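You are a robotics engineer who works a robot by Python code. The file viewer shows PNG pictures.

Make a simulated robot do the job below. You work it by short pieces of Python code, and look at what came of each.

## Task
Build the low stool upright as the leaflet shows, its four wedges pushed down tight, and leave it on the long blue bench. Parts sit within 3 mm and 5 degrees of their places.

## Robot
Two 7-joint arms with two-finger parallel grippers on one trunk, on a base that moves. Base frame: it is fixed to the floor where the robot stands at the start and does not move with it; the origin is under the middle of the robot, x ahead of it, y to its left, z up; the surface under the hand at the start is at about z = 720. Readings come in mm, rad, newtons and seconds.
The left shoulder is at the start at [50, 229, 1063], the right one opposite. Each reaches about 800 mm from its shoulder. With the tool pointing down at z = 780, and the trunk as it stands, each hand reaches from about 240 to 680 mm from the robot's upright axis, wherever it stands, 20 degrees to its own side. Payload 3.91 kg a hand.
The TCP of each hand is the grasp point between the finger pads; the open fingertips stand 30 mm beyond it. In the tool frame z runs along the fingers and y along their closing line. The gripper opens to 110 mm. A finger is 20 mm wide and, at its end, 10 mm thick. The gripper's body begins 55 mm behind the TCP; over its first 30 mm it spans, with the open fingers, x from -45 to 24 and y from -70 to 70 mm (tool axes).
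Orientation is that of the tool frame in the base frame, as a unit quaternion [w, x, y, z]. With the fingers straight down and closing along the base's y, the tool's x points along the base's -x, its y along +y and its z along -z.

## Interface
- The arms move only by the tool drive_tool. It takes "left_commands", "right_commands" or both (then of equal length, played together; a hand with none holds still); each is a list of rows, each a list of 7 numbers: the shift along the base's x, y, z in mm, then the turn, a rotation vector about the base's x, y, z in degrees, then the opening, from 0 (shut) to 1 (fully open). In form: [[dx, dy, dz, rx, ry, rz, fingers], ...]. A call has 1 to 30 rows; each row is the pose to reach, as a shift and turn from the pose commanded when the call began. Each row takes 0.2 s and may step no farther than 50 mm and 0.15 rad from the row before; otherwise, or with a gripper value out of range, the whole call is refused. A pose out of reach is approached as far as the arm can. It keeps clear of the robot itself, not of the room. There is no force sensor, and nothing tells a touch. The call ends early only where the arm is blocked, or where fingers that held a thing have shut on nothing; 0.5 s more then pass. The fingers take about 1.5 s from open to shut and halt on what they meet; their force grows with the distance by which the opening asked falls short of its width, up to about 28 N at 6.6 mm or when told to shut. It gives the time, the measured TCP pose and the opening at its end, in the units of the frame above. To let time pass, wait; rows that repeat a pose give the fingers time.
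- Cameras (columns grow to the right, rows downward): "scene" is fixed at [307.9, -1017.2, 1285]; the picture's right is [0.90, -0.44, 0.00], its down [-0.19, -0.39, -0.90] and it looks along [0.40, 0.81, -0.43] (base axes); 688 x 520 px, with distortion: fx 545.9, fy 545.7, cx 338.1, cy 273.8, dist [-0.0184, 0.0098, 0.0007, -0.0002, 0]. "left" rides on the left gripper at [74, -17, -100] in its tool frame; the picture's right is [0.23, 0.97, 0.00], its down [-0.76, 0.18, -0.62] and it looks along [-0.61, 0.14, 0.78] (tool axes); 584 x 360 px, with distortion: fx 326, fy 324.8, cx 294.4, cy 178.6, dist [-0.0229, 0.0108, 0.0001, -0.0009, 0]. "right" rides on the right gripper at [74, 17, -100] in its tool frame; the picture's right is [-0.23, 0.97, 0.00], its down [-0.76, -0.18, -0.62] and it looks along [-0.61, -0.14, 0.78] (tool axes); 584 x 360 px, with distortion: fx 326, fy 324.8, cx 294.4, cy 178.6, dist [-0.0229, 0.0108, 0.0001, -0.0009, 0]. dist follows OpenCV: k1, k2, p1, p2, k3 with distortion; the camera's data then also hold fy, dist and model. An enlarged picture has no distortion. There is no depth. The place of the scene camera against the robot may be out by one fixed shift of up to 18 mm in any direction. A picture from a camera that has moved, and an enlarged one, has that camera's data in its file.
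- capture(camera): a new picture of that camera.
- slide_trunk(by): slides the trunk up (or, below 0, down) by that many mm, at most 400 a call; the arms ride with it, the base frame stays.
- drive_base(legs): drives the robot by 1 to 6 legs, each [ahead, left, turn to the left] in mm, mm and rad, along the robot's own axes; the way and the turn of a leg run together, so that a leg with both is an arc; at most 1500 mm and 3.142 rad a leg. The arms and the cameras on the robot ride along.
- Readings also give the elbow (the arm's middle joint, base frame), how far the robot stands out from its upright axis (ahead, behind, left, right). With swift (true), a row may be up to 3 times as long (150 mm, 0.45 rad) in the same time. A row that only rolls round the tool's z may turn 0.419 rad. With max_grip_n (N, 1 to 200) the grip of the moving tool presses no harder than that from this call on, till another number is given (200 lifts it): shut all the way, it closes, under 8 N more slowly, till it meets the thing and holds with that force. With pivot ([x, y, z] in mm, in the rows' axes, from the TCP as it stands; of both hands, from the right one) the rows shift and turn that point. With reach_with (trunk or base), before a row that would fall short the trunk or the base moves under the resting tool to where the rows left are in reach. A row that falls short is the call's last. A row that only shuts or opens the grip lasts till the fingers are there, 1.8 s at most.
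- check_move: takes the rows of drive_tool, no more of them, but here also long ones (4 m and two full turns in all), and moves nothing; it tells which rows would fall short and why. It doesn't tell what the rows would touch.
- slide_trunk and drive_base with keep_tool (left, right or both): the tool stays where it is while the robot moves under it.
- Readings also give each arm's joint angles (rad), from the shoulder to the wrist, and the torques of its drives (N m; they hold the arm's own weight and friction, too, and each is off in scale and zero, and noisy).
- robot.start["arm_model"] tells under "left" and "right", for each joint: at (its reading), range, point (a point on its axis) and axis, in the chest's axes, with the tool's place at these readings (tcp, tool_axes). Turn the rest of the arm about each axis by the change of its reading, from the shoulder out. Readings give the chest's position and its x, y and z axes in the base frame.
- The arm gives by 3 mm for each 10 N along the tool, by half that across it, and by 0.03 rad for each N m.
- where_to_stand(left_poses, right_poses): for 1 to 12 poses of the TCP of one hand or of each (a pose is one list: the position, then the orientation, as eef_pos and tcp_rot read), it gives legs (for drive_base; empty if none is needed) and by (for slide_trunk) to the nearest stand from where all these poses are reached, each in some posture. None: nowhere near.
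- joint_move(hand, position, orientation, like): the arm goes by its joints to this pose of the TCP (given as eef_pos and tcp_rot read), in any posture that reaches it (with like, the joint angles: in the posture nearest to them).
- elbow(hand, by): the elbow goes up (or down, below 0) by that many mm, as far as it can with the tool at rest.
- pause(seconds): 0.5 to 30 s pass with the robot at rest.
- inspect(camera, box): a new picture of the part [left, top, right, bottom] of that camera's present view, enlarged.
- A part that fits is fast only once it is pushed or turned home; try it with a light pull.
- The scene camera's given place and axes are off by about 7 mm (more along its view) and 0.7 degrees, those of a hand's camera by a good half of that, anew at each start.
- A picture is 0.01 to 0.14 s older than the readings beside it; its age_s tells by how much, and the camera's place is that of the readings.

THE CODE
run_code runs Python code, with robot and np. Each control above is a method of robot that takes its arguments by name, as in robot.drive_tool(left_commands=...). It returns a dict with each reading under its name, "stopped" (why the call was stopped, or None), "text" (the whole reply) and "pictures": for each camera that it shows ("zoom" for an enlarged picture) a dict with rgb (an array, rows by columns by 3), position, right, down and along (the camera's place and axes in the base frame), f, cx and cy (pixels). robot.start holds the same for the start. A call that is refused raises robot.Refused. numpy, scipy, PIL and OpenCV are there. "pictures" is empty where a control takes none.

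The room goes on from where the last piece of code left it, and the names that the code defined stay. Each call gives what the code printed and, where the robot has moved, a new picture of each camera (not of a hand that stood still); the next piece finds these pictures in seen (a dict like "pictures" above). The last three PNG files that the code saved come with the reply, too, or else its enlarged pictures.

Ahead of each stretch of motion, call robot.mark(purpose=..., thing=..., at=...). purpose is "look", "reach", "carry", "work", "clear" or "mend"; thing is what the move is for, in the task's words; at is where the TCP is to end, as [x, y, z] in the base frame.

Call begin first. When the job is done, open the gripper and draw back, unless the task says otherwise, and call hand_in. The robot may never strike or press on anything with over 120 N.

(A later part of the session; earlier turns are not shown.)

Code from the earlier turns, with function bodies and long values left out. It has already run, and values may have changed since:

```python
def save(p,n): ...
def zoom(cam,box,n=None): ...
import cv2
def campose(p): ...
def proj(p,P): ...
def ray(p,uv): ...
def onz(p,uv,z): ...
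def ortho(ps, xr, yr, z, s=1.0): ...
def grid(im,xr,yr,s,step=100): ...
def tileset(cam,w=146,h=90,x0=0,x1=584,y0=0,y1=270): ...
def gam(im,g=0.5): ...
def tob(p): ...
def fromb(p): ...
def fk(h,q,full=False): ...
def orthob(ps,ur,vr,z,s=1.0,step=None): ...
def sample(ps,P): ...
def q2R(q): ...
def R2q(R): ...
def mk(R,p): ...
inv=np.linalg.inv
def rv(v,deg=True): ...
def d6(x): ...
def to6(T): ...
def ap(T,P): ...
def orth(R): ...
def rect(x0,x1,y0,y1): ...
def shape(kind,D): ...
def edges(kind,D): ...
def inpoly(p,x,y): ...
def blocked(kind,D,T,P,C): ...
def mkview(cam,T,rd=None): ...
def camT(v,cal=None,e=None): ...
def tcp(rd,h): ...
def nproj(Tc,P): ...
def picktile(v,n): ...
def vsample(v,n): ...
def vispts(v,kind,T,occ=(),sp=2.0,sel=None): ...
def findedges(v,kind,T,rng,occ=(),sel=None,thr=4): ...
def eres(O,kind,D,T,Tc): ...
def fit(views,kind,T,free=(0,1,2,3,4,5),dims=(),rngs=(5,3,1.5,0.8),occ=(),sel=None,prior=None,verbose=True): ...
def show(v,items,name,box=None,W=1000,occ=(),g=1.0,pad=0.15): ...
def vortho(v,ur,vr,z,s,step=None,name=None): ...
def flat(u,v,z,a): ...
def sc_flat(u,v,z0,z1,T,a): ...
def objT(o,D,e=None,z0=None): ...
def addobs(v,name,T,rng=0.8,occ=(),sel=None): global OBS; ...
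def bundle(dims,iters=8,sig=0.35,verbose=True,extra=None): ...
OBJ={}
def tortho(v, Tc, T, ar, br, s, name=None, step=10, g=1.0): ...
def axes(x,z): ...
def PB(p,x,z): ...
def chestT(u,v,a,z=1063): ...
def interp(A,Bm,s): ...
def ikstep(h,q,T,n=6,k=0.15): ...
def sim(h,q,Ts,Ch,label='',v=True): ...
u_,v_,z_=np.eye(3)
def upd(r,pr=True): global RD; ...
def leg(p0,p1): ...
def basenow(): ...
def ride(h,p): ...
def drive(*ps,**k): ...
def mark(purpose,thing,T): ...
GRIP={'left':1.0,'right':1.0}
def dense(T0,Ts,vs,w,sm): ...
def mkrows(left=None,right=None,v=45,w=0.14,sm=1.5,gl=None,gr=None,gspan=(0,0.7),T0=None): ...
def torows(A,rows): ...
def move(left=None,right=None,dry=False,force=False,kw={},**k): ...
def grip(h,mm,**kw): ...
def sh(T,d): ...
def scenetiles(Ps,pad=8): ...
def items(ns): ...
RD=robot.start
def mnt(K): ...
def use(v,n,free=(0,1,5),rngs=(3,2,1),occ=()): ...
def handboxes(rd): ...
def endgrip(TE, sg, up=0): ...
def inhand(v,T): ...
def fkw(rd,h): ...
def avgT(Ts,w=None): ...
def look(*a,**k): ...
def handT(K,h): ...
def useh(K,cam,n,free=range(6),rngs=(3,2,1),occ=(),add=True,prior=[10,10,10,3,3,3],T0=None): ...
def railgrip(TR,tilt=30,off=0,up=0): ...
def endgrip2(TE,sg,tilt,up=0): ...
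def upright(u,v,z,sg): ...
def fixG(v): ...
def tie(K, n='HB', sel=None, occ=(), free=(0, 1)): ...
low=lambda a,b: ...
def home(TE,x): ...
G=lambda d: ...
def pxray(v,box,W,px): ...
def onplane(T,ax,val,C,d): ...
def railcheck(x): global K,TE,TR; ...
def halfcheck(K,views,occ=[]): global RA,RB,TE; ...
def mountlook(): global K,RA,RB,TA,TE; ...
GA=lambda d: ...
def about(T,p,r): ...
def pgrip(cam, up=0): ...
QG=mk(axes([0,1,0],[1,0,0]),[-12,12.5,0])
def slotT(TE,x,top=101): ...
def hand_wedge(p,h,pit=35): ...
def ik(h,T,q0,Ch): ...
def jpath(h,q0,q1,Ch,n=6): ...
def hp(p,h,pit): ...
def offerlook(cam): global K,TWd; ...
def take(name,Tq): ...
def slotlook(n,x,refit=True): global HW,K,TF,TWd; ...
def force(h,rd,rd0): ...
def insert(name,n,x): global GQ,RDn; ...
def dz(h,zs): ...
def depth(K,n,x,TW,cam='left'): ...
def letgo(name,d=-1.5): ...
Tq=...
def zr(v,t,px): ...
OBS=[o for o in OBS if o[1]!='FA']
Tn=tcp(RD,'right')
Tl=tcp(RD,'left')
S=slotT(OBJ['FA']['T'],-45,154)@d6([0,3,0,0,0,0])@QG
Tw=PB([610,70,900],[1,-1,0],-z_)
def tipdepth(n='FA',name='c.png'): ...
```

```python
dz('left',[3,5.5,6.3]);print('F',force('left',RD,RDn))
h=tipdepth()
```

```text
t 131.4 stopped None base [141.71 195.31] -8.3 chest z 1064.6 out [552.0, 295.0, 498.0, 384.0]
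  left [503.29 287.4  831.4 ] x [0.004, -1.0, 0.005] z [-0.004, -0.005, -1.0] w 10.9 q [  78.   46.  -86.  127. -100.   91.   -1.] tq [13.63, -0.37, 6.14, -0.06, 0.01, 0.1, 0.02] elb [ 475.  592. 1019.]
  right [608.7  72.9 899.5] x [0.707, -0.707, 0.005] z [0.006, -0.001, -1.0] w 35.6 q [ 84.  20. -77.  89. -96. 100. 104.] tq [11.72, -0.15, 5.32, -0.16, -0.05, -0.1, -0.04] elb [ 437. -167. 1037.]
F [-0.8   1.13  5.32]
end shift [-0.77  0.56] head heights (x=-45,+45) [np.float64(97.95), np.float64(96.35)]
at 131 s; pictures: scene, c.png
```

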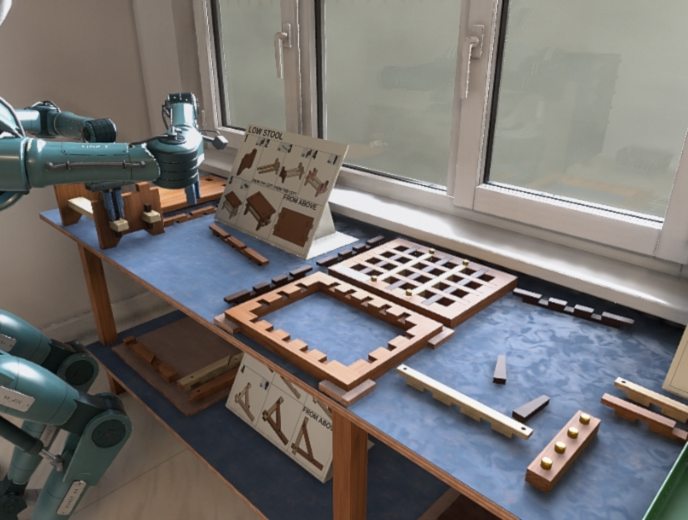

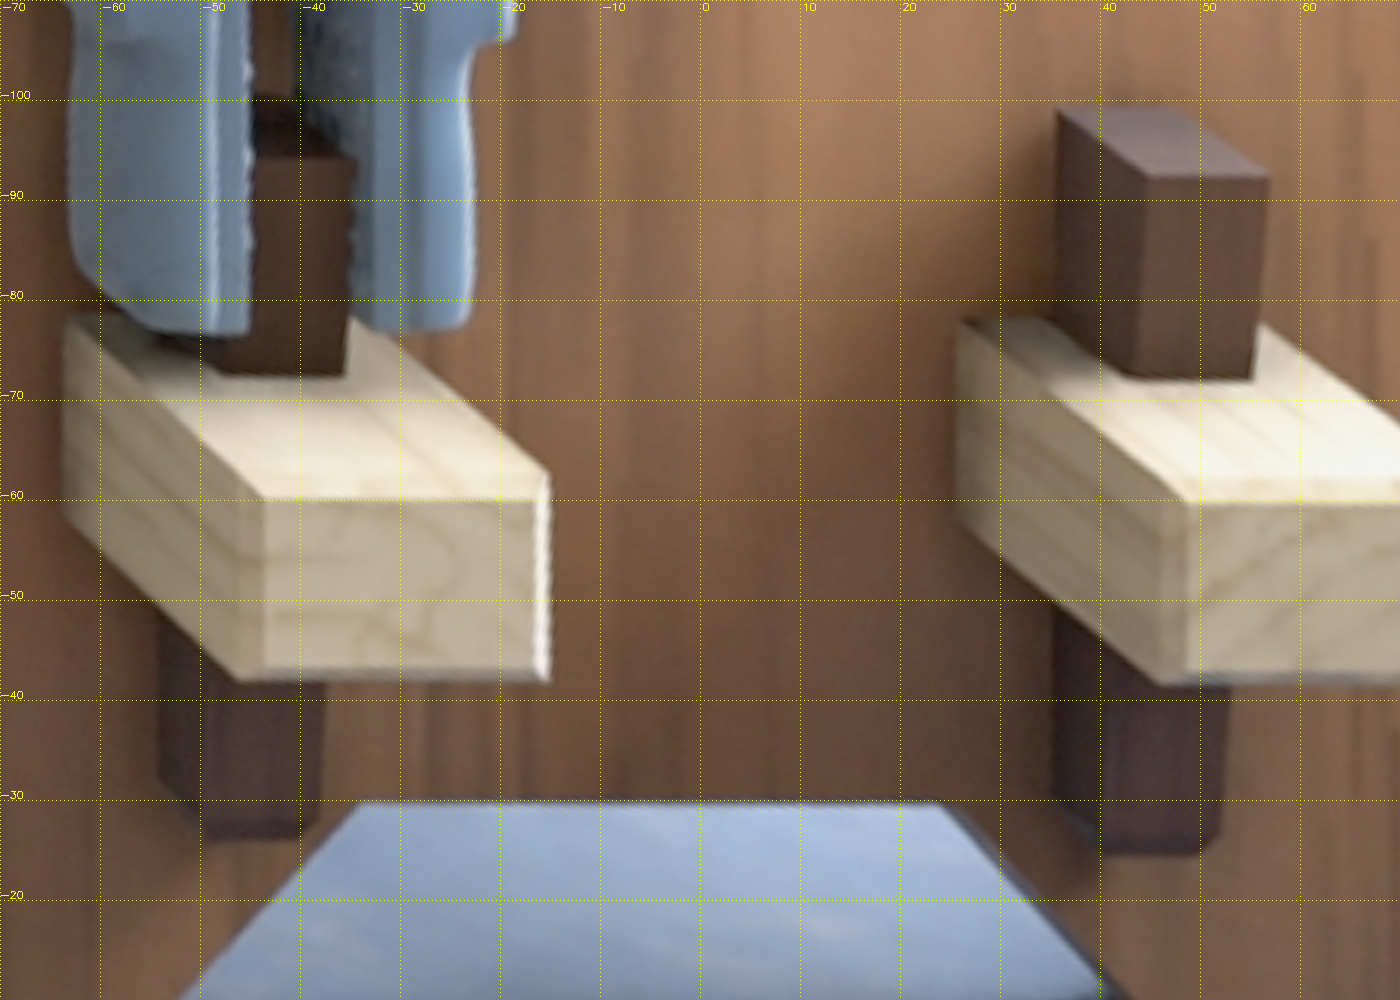

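```python
def rock(angs,h='left',dzs=0):
    rows=[[0,0,float(z),*map(float,fromb([0,a,0])),0] for a,z in zip(angs,np.broadcast_to(dzs,len(angs)))]
    upd(robot.drive_tool(**{h+'_commands':rows},pivot=[0,0,-45]));print('F',force('left',RD,RDn))
mark('mend','second wedge',tcp(RD,'left'))
rock([1.3,1.3,0])
h=tipdepth()
```

```text
t 132.5 stopped None base [141.71 195.31] -8.3 chest z 1064.7 out [552.0, 295.0, 498.0, 384.0]
  left [503.63 286.86 831.3 ] x [0.002, -1.0, 0.003] z [-0.005, -0.003, -1.0] w 10.9 q [ 78.  46. -86. 127. -99.  91.  -1.] tq [13.13, -0.35, 5.84, -0.14, -0.34, 0.18, 0.05] elb [ 476.  589. 1016.]
  right [608.6   72.93 899.3 ] x [0.707, -0.707, 0.005] z [0.006, -0.001, -1.0] w 35.6 q [ 84.  20. -77.  89. -96. 100. 104.] tq [11.12, 0.13, 5.47, -0.05, -0.02, -0.07, -0.04] elb [ 437. -167. 1037.]
F [0.62 1.4  3.39]
end shift [-0.37  0.21] head heights (x=-45,+45) [np.float64(98.1), np.float64(96.6)]
at 132 s; pictures: scene, c.png
```

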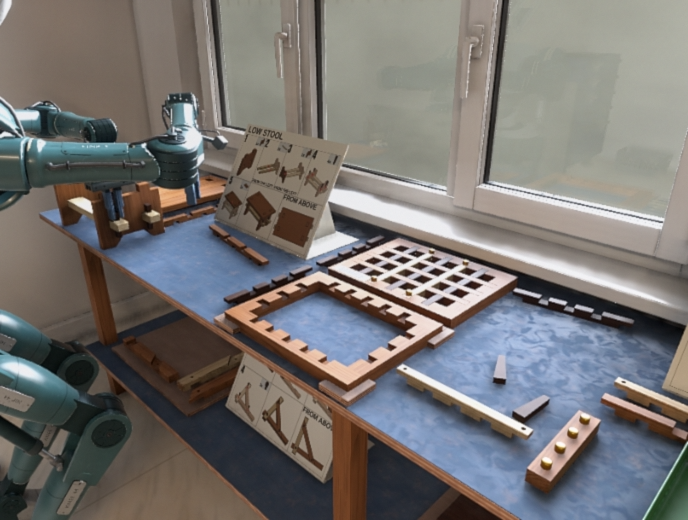

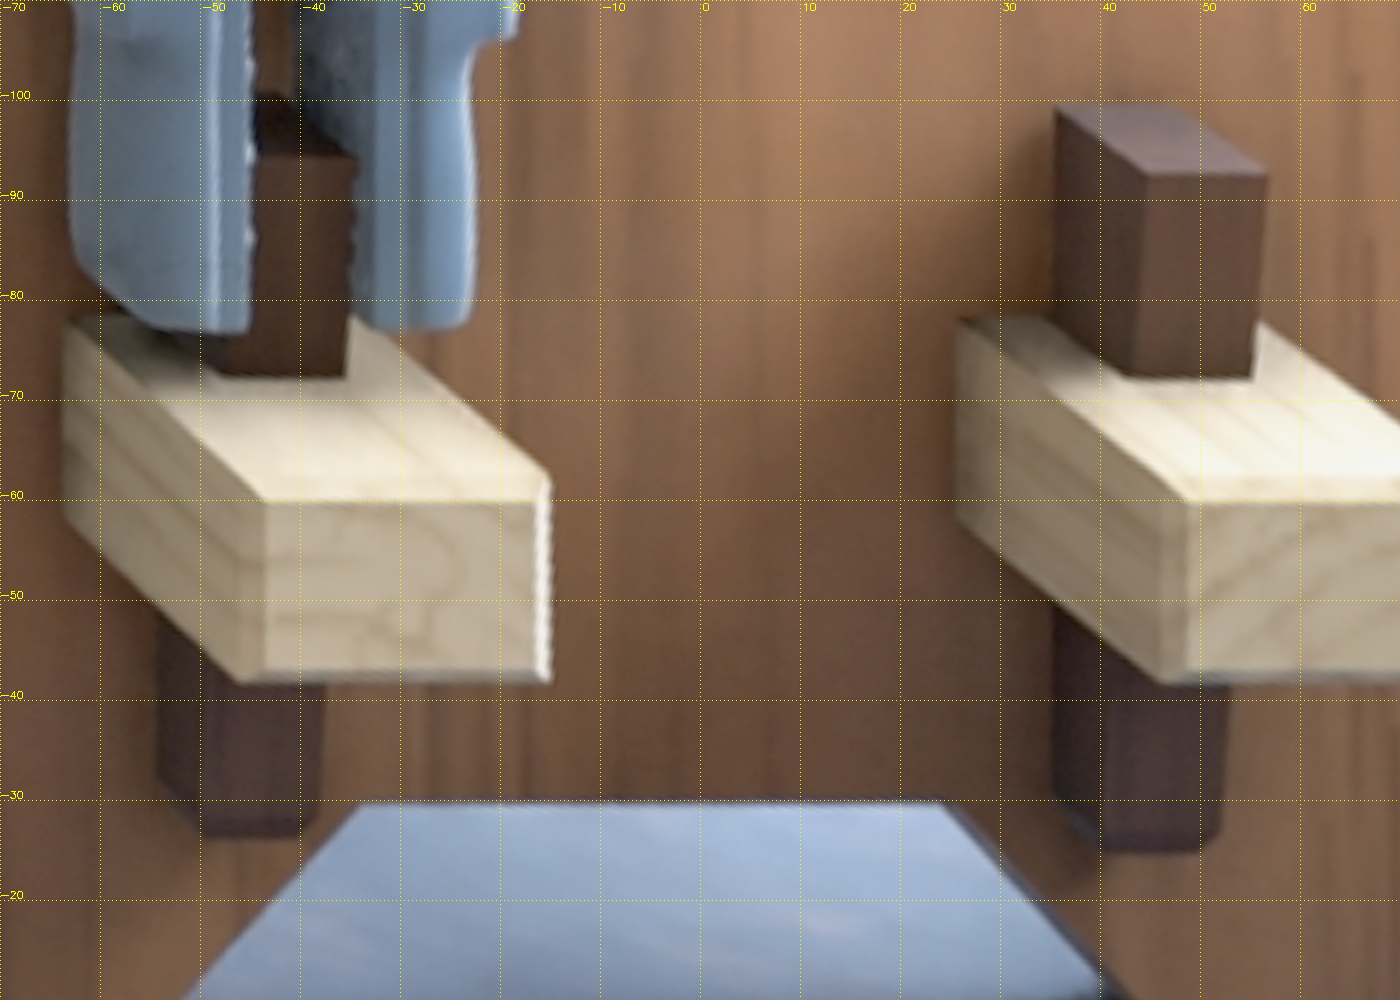

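```python
rock([-2.2,-2.2,2.2,2.2,0],dzs=[.3,.5,.7,.7,.7])
h=tipdepth()
```

```text
t 133.9 stopped None base [141.71 195.31] -8.3 chest z 1064.8 out [552.0, 295.0, 497.0, 384.0]
  left [502.85 287.34 833.8 ] x [0.002, -1.0, 0.006] z [0.002, -0.006, -1.0] w 10.9 q [ 78.  46. -85. 127. -99.  92.  -1.] tq [12.04, 0.42, 5.3, -0.15, 0.09, -0.12, -0.06] elb [ 476.  588. 1021.]
  right [608.51  72.96 899.5 ] x [0.707, -0.707, 0.005] z [0.006, -0.001, -1.0] w 35.6 q [ 84.  20. -77.  89. -96. 100. 104.] tq [11.22, -0.05, 5.59, 0.17, -0.12, -0.18, -0.06] elb [ 437. -167. 1037.]
F [-1.06  0.25  1.17]
end shift [-0.19 -0.09] head heights (x=-45,+45) [np.float64(100.55), np.float64(96.75)]
at 134 s; pictures: scene, c.png
```

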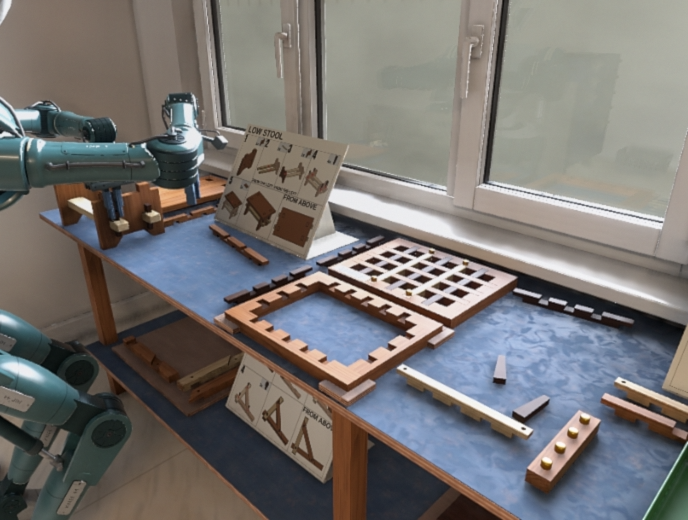

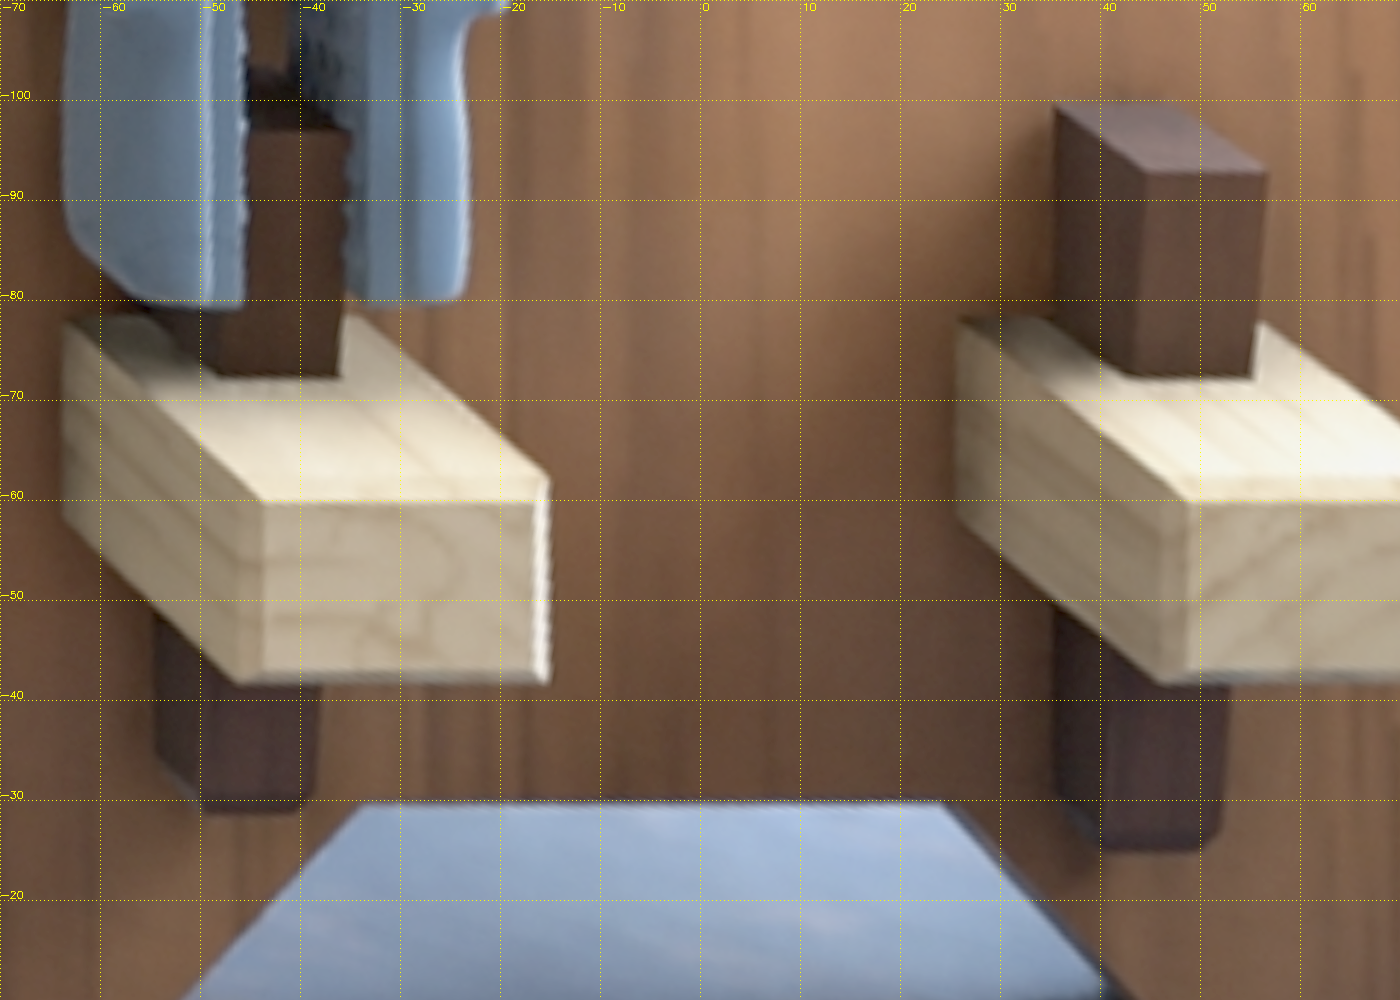

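```python
dz('left',[-2.5,-4.2,-5.1]);print('F',force('left',RD,RDn))
h=tipdepth()
```

```text
t 134.7 stopped None base [141.71 195.31] -8.3 chest z 1064.9 out [552.0, 295.0, 497.0, 384.0]
  left [503.26 287.62 830.7 ] x [0.002, -1.0, 0.003] z [0.002, -0.003, -1.0] w 10.9 q [  78.   45.  -86.  127. -100.   91.   -1.] tq [9.39, -0.36, 3.25, -0.89, -0.28, -0.24, -0.05] elb [ 478.  590. 1016.]
  right [608.19  72.97 899.6 ] x [0.707, -0.707, 0.005] z [0.006, -0.001, -1.0] w 35.6 q [ 84.  20. -77.  89. -96. 100. 104.] tq [11.06, 0.21, 5.49, 0.07, -0.1, -0.12, -0.05] elb [ 437. -167. 1037.]
F [ 0.63 -0.72 -8.26]
end shift [-0.18 -0.11] head heights (x=-45,+45) [np.float64(98.35), np.float64(96.75)]
at 135 s; pictures: scene, c.png
```

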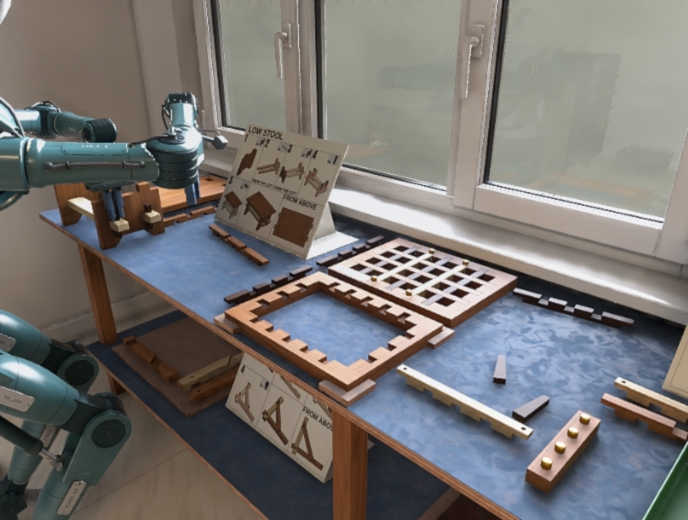

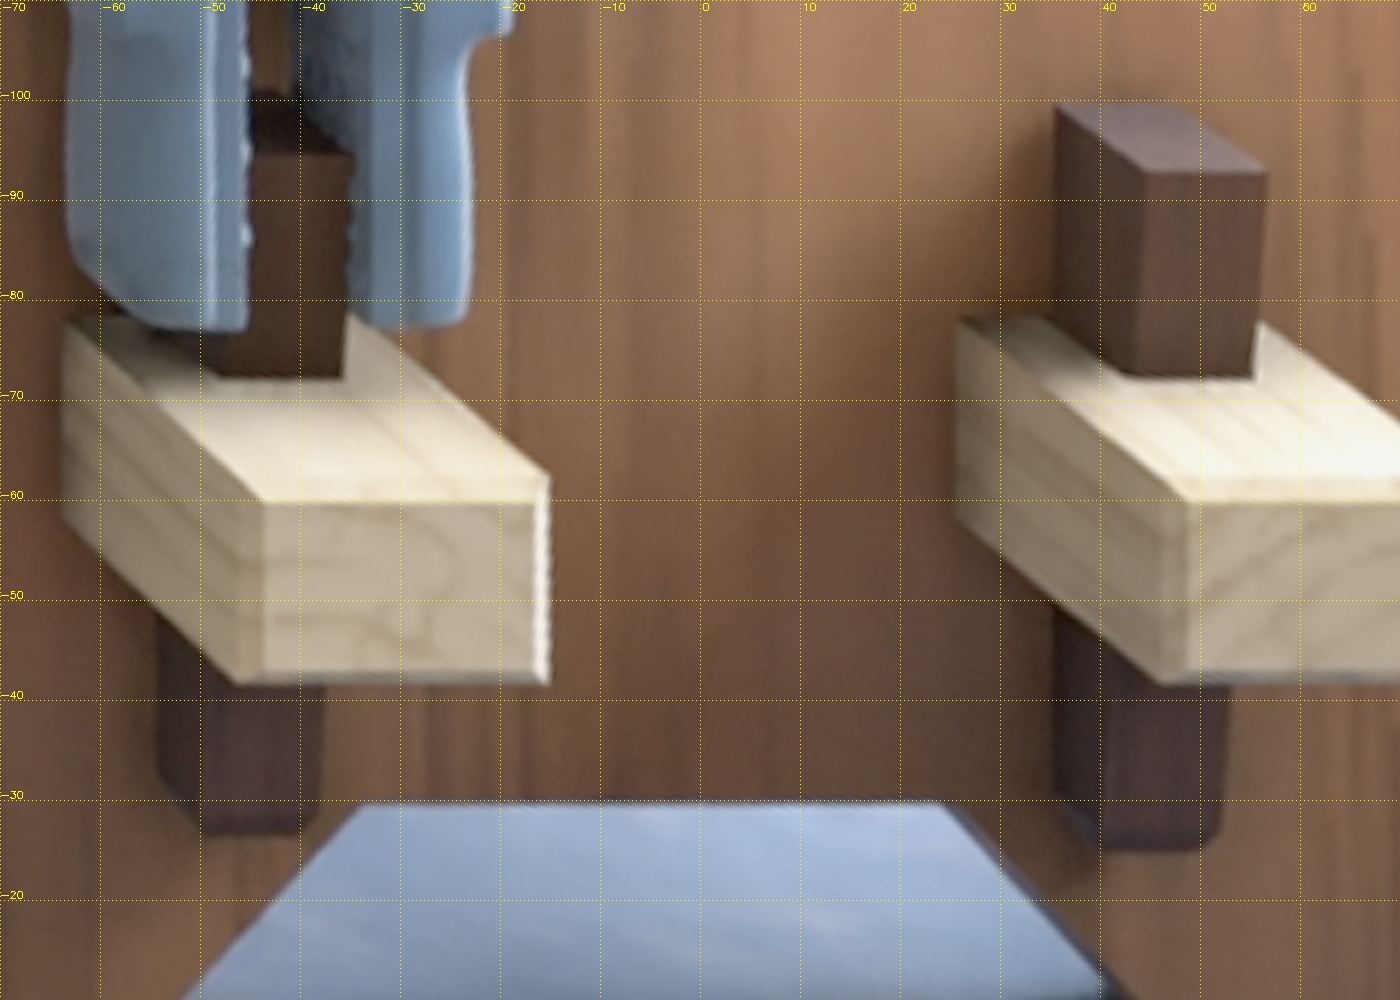

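```python
dz('left',[2.5,3.9]);print('F',force('left',RD,RDn))
h=tipdepth()
slotlook('FA',-45)
if h[0]<99:
    letgo('second wedge',-0.8)
    Tl=tcp(RD,'left')
    Tq=slotT(OBJ['FA']['T'],45,97.2)@d6([0,.5,0,0,0,0])@QG
    mark('mend','first wedge',Tq)
    move(left=[sh(Tl,[0,-2,32]),sh(Tq,[0,-2,34]),Tq],v=[16,30,14],sm=1)
    RDn=RD
    HW=inv(QG);slotlook('FA',45)
```

```text
t 135.1 stopped None base [141.61 195.34] -8.3 chest z 1064.6 out [552.0, 295.0, 497.0, 384.0]
  left [503.77 287.56 830.6 ] x [0.002, -1.0, 0.001] z [-0.002, -0.001, -1.0] w 10.9 q [  78.   45.  -86.  126. -100.   91.   -1.] tq [13.15, 0.03, 5.51, -1.06, -0.59, 0.14, -0.07] elb [ 478.  590. 1016.]
  right [608.29  72.94 899.2 ] x [0.707, -0.707, 0.005] z [0.006, -0.001, -1.0] w 35.6 q [ 84.  20. -77.  89. -96. 100. 104.] tq [12.08, -0.01, 5.48, 0.51, 0.03, -0.03, -0.03] elb [ 439. -171. 1039.]
F [2.25 1.33 1.33]
end shift [ 0.11 -0.1 ] head heights (x=-45,+45) [np.float64(98.15), np.float64(96.8)]
left [ 72.89 -18.32 -99.35] [0.09 0.04 0.03]
right [ 73.48  18.48 -99.97] [-0.13 -0.01  0.01]
end [ 1.48  0.    0.33  0.29 -0.    0.  ] rail [-0.43  0.02] wedge in hand [ 0.01  0.   -0.   -0.    0.    0.04]
wedge vs home [ 2.23  0.08  0.36 -0.17 -0.11  0.01] tip [ -0.49 -46.93   0.1 ]
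9 rows; every row is in reach
t 138.2 stopped None base [141.71 195.31] -8.3 chest z 1064.2 out [552.0, 295.0, 481.0, 384.0]
  left [591.83 287.16 830.1 ] x [0.002, -1.0, -0.003] z [0.0, 0.003, -1.0] w 29.8 q [ 80.  42. -85. 108. -98.  90. -16.] tq [14.4, 0.28, 5.72, -0.57, -0.02, 0.0, -0.06] elb [ 491.  570. 1024.]
  right [608.54  73.06 899.4 ] x [0.707, -0.707, 0.005] z [0.006, -0.001, -1.0] w 35.6 q [ 84.  20. -77.  89. -96. 100. 104.] tq [11.33, -0.13, 5.68, 0.44, -0.09, -0.11, -0.09] elb [ 437. -167. 1035.]
left [ 71.56 -17.05 -98.89] [ 0.07 -0.07  0.01]
right [ 73.57  18.44 -99.97] [-0.13 -0.01 -0.  ]
end [ 0.24  0.    0.39 -0.01 -0.   -0.  ] rail [-0.17  0.99] wedge in hand [ 0.6   0.01 -0.71  0.    0.    0.91]
wedge vs home [ 3.6   0.24  1.58 -0.15  0.05  0.78] tip [ -1.52 -48.29   1.2 ]
at 138 s; pictures: scene, left, c.png, a.png, b.png
```

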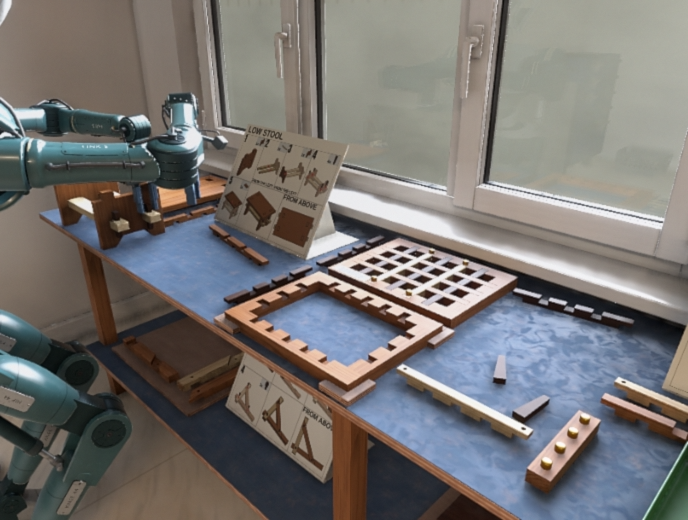

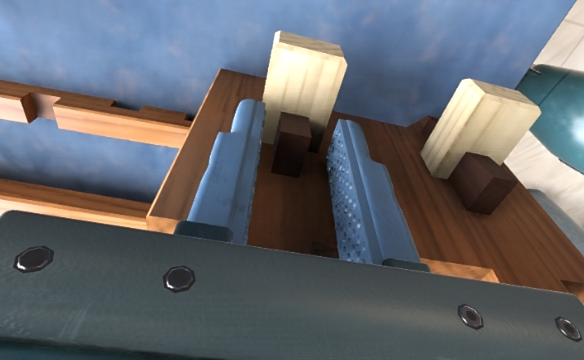

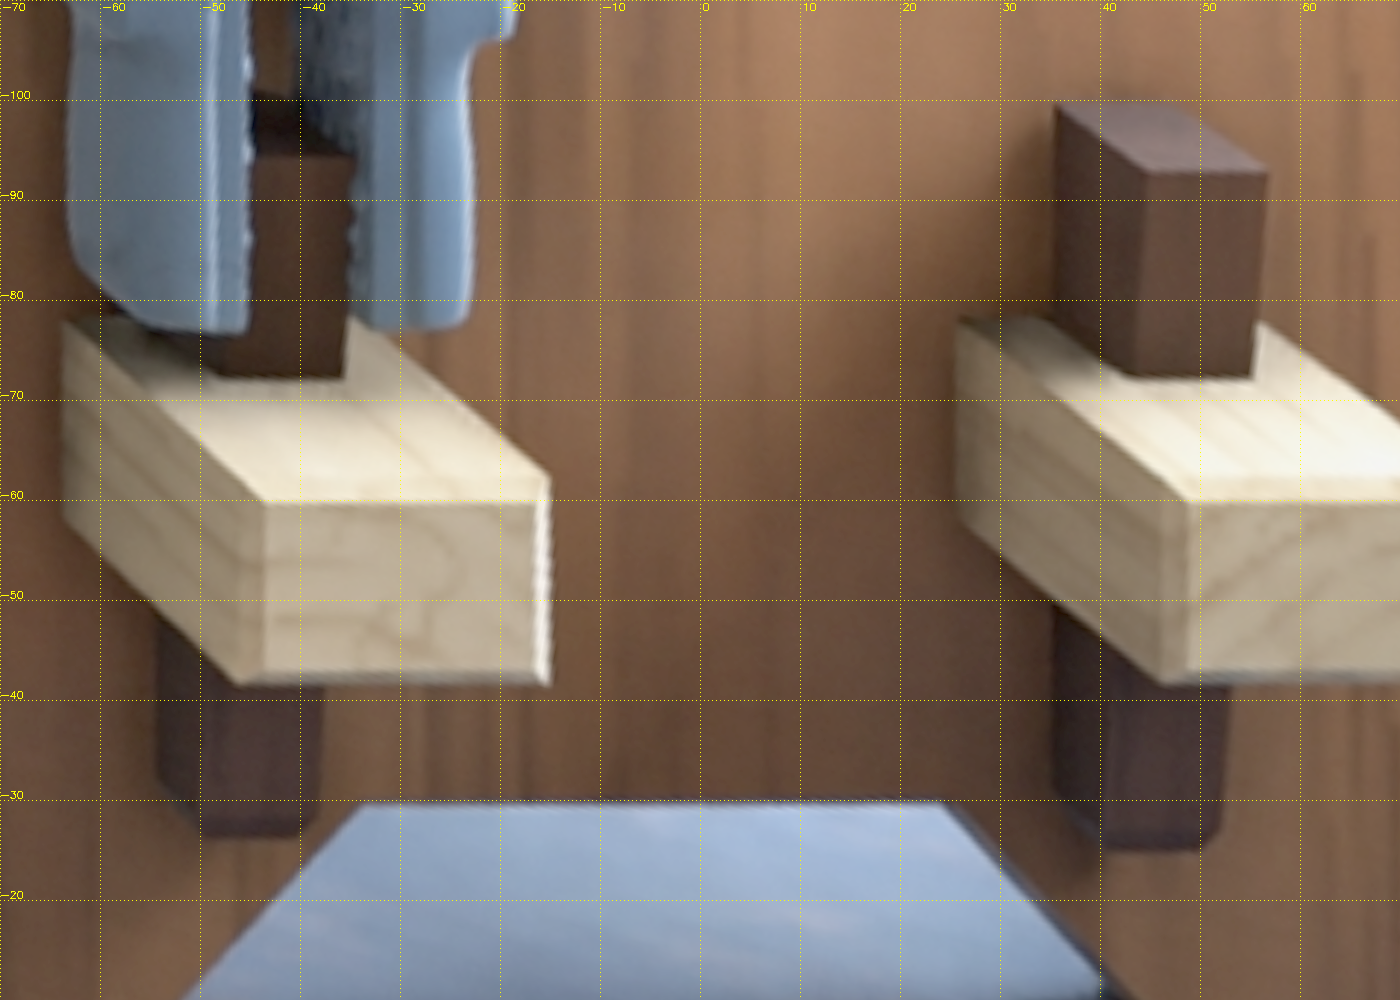

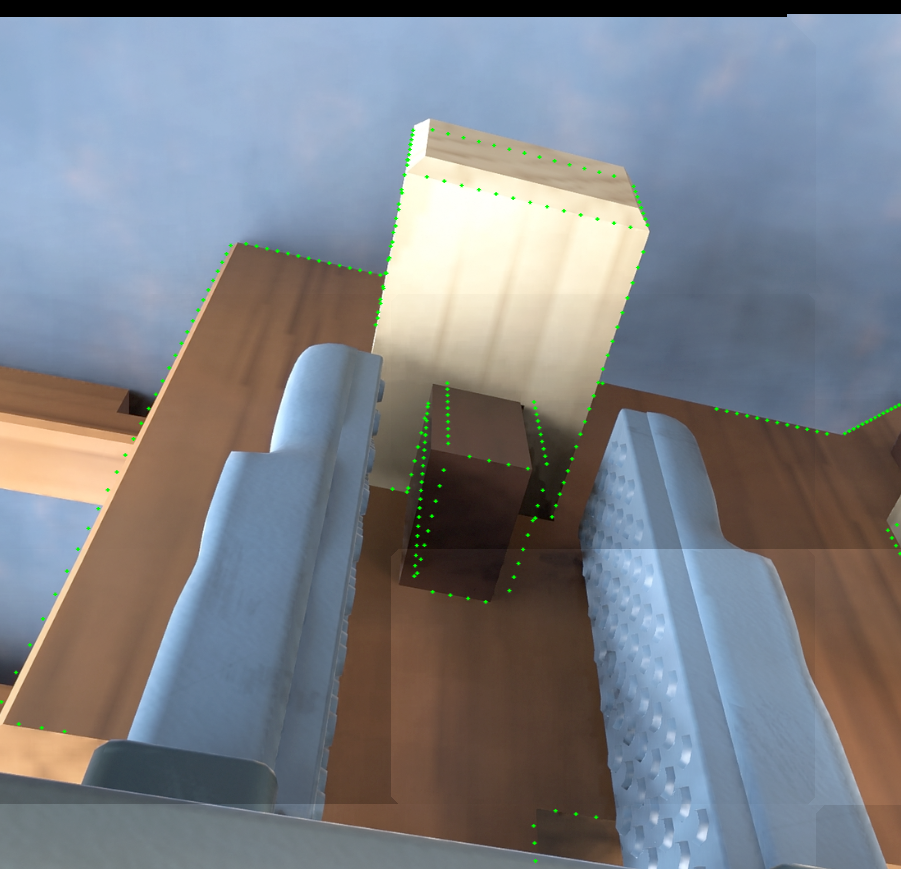

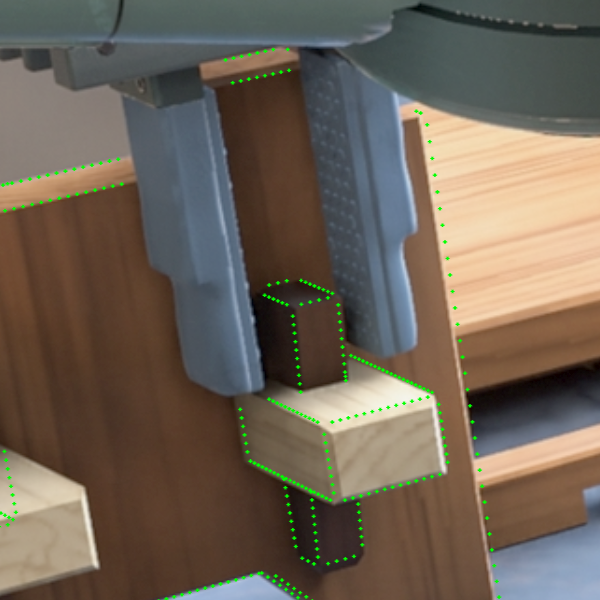

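```python
d=list(map(float,fromb([2.3,0,0])))
upd(robot.drive_tool(left_commands=[[*d,0,0,0,20/110],[*d,0,0,0,0]]));GRIP['left']=0
rock([0,-2.4,-2.4,2.4,2.4,0],dzs=[1.5,2,2,2.3,2.3,2.3])
h=tipdepth()
```

```text
t 138.9 stopped None base [141.71 195.31] -8.3 chest z 1064.2 out [552.0, 295.0, 481.0, 384.0]
  left [594.42 286.69 829.4 ] x [0.002, -1.0, -0.003] z [0.0, 0.003, -1.0] w 11.2 q [ 80.  42. -85. 107. -98.  90. -16.] tq [13.93, 0.32, 5.57, 0.12, 0.0, 0.23, 0.03] elb [ 492.  568. 1021.]
  right [608.6   72.93 899.3 ] x [0.707, -0.707, 0.005] z [0.006, -0.001, -1.0] w 35.6 q [ 84.  20. -77.  89. -96. 100. 104.] tq [11.38, 0.06, 5.44, -0.04, 0.01, -0.12, -0.04] elb [ 437. -167. 1035.]
t 140.4 stopped None base [141.71 195.31] -8.3 chest z 1064.3 out [552.0, 295.0, 482.0, 384.0]
  left [594.26 289.29 830.4 ] x [0.001, -1.0, -0.0] z [-0.003, 0.0, -1.0] w 11.1 q [ 80.  42. -85. 107. -98.  90. -17.] tq [15.61, 0.1, 5.9, 0.35, 0.02, -0.2, 0.01] elb [ 490.  569. 1021.]
  right [608.67  73.12 899.5 ] x [0.707, -0.707, 0.005] z [0.006, -0.001, -1.0] w 35.6 q [ 84.  20. -77.  89. -96. 100. 104.] tq [11.1, -0.35, 5.2, -0.08, -0.06, -0.14, -0.1] elb [ 437. -167. 1035.]
F [-0.28 -1.02  1.62]
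end shift [1.07 0.86] head heights (x=-45,+45) [np.float64(97.9), np.float64(97.7)]
at 140 s; pictures: scene, left, c.png
```

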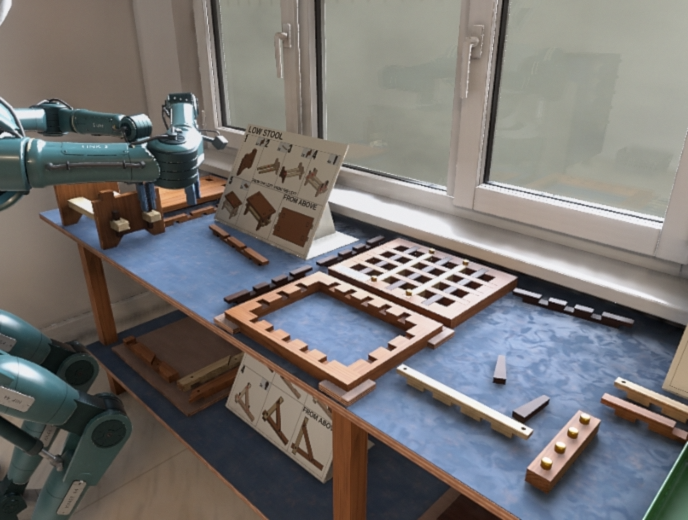

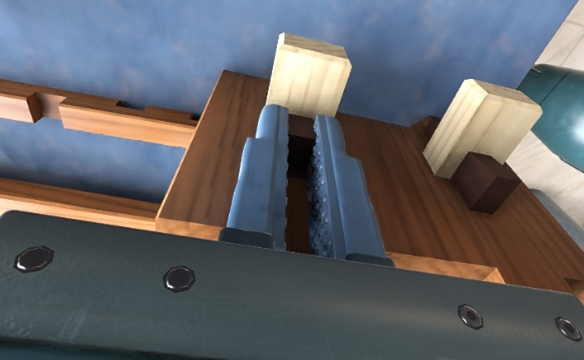

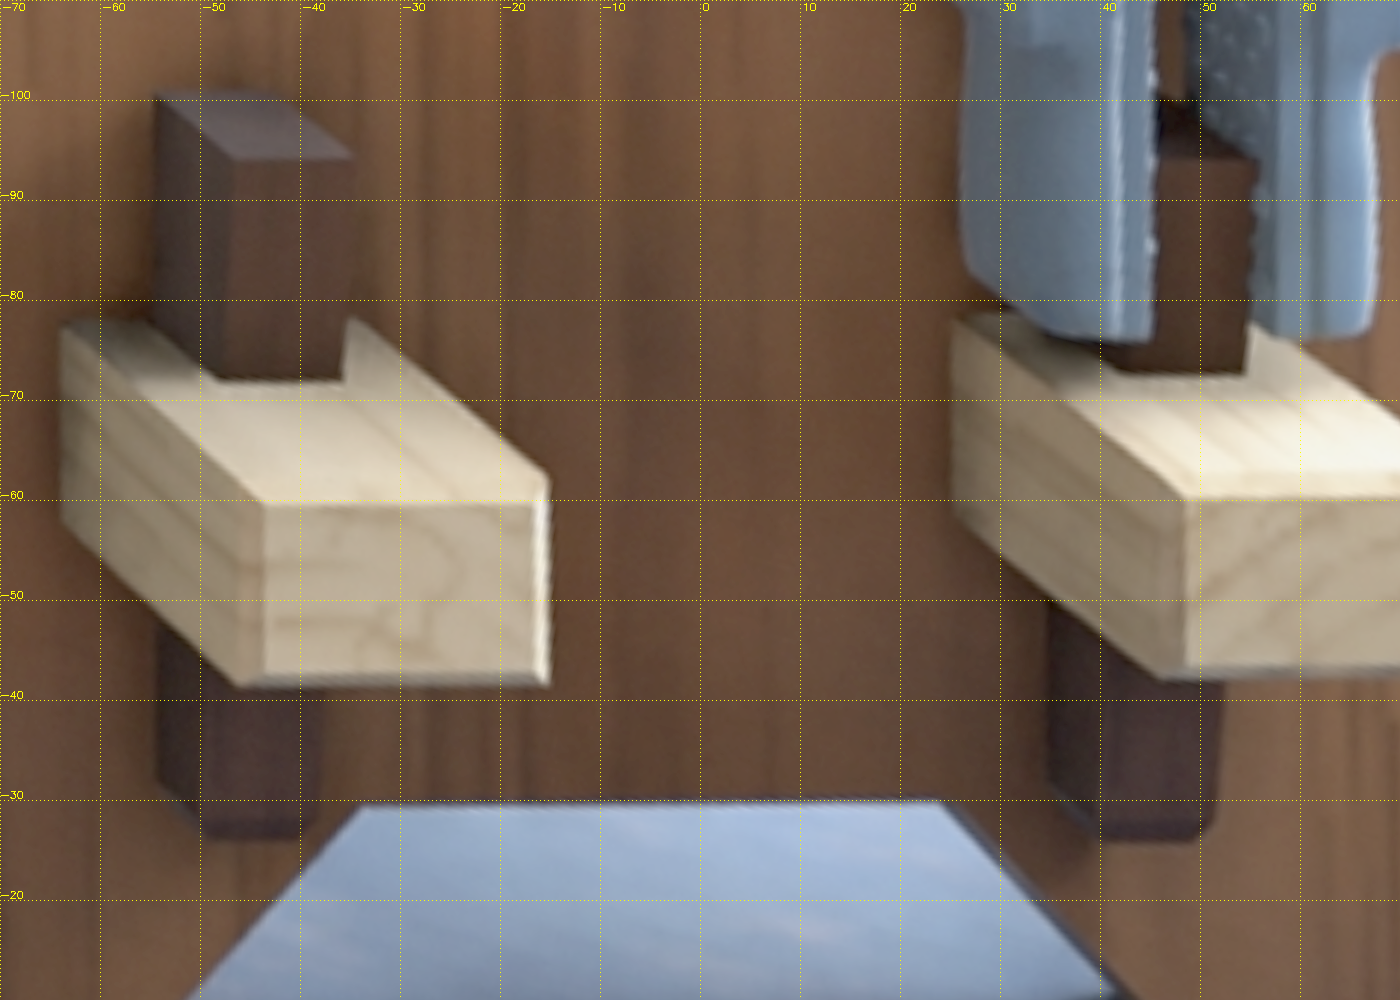

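```python
def tipdepth(n='FA',name='c.png'):
    T0=OBJ[n]['T'];vs=mkview('scene',scenetiles(ap(T0,[[-70,10,10],[70,110,30]])),RD)
    TF=fit([vs],'end',T0,free=(0,1,5),rngs=(2,1,.7),occ=[('rail',home(T0,x)) for x in(45,-45)]+[('wedge',slotT(T0,x,96)) for x in(45,-45)],sel=lambda a,b:low(a,b) and min(a[1],b[1])<30,verbose=False)
    P=TF@mk(np.diag([1,-1,-1.]),[0,0,19.1]);im=tortho(vs,camT(vs),P,(-70,70),(-110,-10),7,name,step=10,g=.6);out=[]
    def ed(x,a,b):
        p=tortho(vs,camT(vs),P,(x-2.5,x+2.5),(-a,-b),20,step=None,g=.6).astype(float).mean(1);p=cv2.GaussianBlur(p,(1,0),0.01,sigmaY=5);return a-np.linalg.norm(np.gradient(p,axis=0),axis=1).argmax()/20
    out=np.array([[ed(x,34,19)+72,ed(x,34,19)+72-(ed(x+3.5,75,69)-72.3)] for x in(-45,45)])
    print('end shift',to6(inv(T0)@TF)[[0,1,5]],'head heights (x=-45,+45) vs end',out[:,0],'vs rail',out[:,1]);return out[:,0]
h=tipdepth()
rock([-2.3,-2.3,2.3,2.3,0],dzs=-.8)
h=tipdepth()
```

```text
end shift [1.19 0.69 0.34] head heights (x=-45,+45) vs end [98.35 97.6 ] vs rail [98.45 97.55]
t 141.8 stopped None base [141.71 195.31] -8.3 chest z 1064.2 out [552.0, 295.0, 481.0, 384.0]
  left [593.55 287.84 830.5 ] x [-0.003, -1.0, -0.004] z [-0.001, 0.004, -1.0] w 11.1 q [ 80.  42. -85. 107. -98.  91. -17.] tq [14.2, 0.43, 5.47, 0.15, -0.03, -0.13, -0.11] elb [ 490.  569. 1022.]
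  right [608.51  72.96 899.3 ] x [0.707, -0.707, 0.005] z [0.006, -0.001, -1.0] w 35.6 q [ 84.  20. -77.  89. -96. 100. 104.] tq [11.74, 0.1, 5.65, 0.03, 0.03, -0.08, -0.01] elb [ 437. -167. 1035.]
F [-0.14 -0.62 -0.66]
end shift [0.77 0.09 0.07] head heights (x=-45,+45) vs end [98.25 97.65] vs rail [98.5 97.9]
at 142 s; pictures: scene, c.png
```

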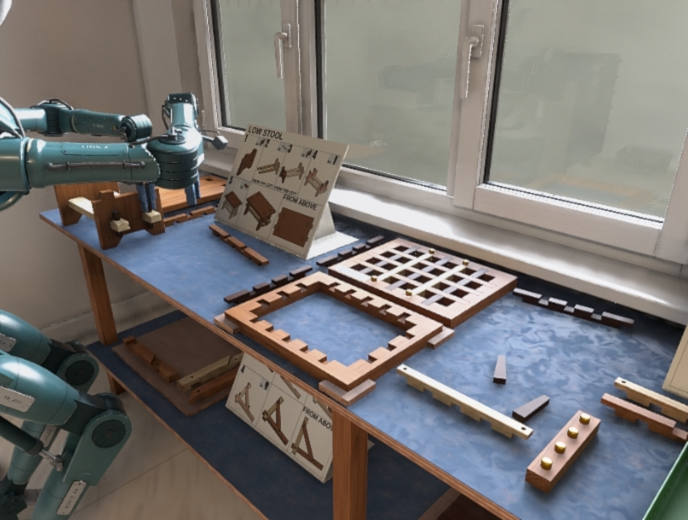

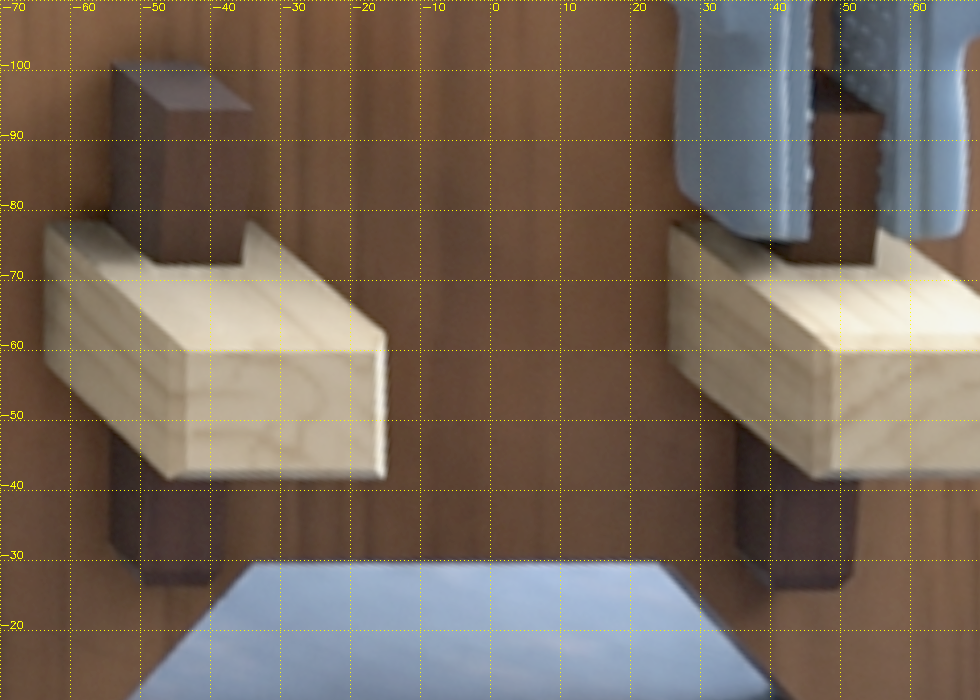

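```python
rock([-2.3,-2.3,2.3,2.3,0],dzs=1.1)
h=tipdepth()
```

```text
t 143.3 stopped None base [141.71 195.31] -8.3 chest z 1064.2 out [552.0, 295.0, 482.0, 384.0]
  left [594.87 287.39 830.7 ] x [0.002, -1.0, -0.003] z [0.0, 0.003, -1.0] w 11.1 q [ 80.  42. -85. 107. -98.  91. -17.] tq [14.6, -0.06, 6.12, 0.16, -0.23, -0.31, 0.01] elb [ 489.  569. 1023.]
  right [608.63  73.03 899.3 ] x [0.707, -0.707, 0.005] z [0.006, -0.001, -1.0] w 35.6 q [ 84.  20. -77.  89. -96. 100. 104.] tq [11.49, -0.05, 5.64, 0.33, -0.04, -0.09, -0.08] elb [ 437. -167. 1035.]
F [ 0.96 -1.44  0.23]
end shift [0.84 0.29 0.11] head heights (x=-45,+45) vs end [98.35 98.2 ] vs rail [98.55 98.35]
at 143 s; pictures: scene, c.png
```

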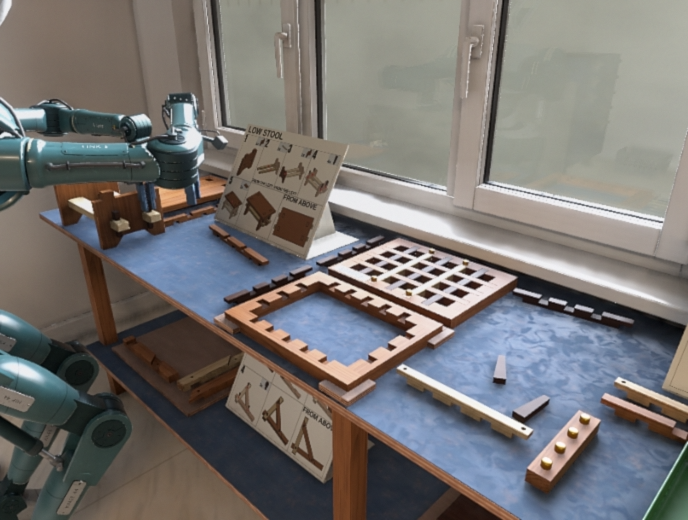

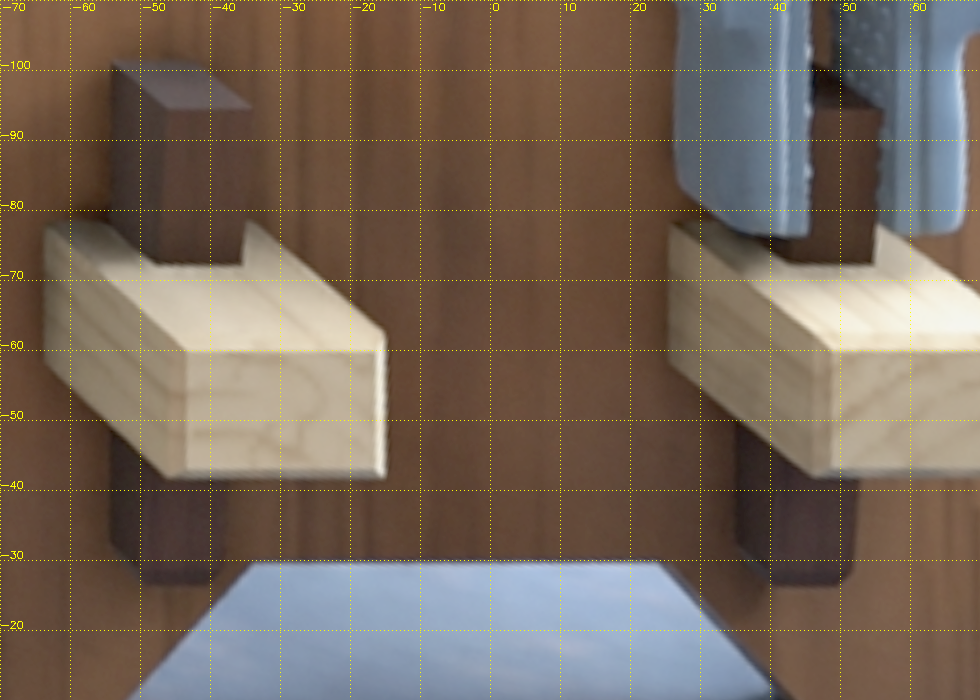

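```python
rock([-2.2,-2.2,2.2,2.2,0],dzs=.3)
h=tipdepth()
```

```text
t 144.6 stopped None base [141.71 195.31] -8.3 chest z 1064.2 out [552.0, 295.0, 482.0, 384.0]
  left [595.16 287.6  831.1 ] x [-0.001, -1.0, -0.005] z [0.004, 0.005, -1.0] w 11.1 q [ 80.  42. -85. 107. -98.  91. -17.] tq [14.52, -0.53, 5.62, 0.61, 0.33, -0.33, -0.01] elb [ 489.  569. 1023.]
  right [608.57  73.15 899.4 ] x [0.707, -0.707, 0.005] z [0.006, -0.001, -1.0] w 35.6 q [ 84.  20. -77.  89. -96. 100. 104.] tq [11.62, 0.17, 5.66, -0.12, -0.02, -0.07, -0.04] elb [ 437. -167. 1035.]
F [-1.56 -2.15  0.21]
end shift [1.02 0.33 0.09] head heights (x=-45,+45) vs end [98.35 98.6 ] vs rail [98.65 98.85]
at 145 s; pictures: scene, c.png
```

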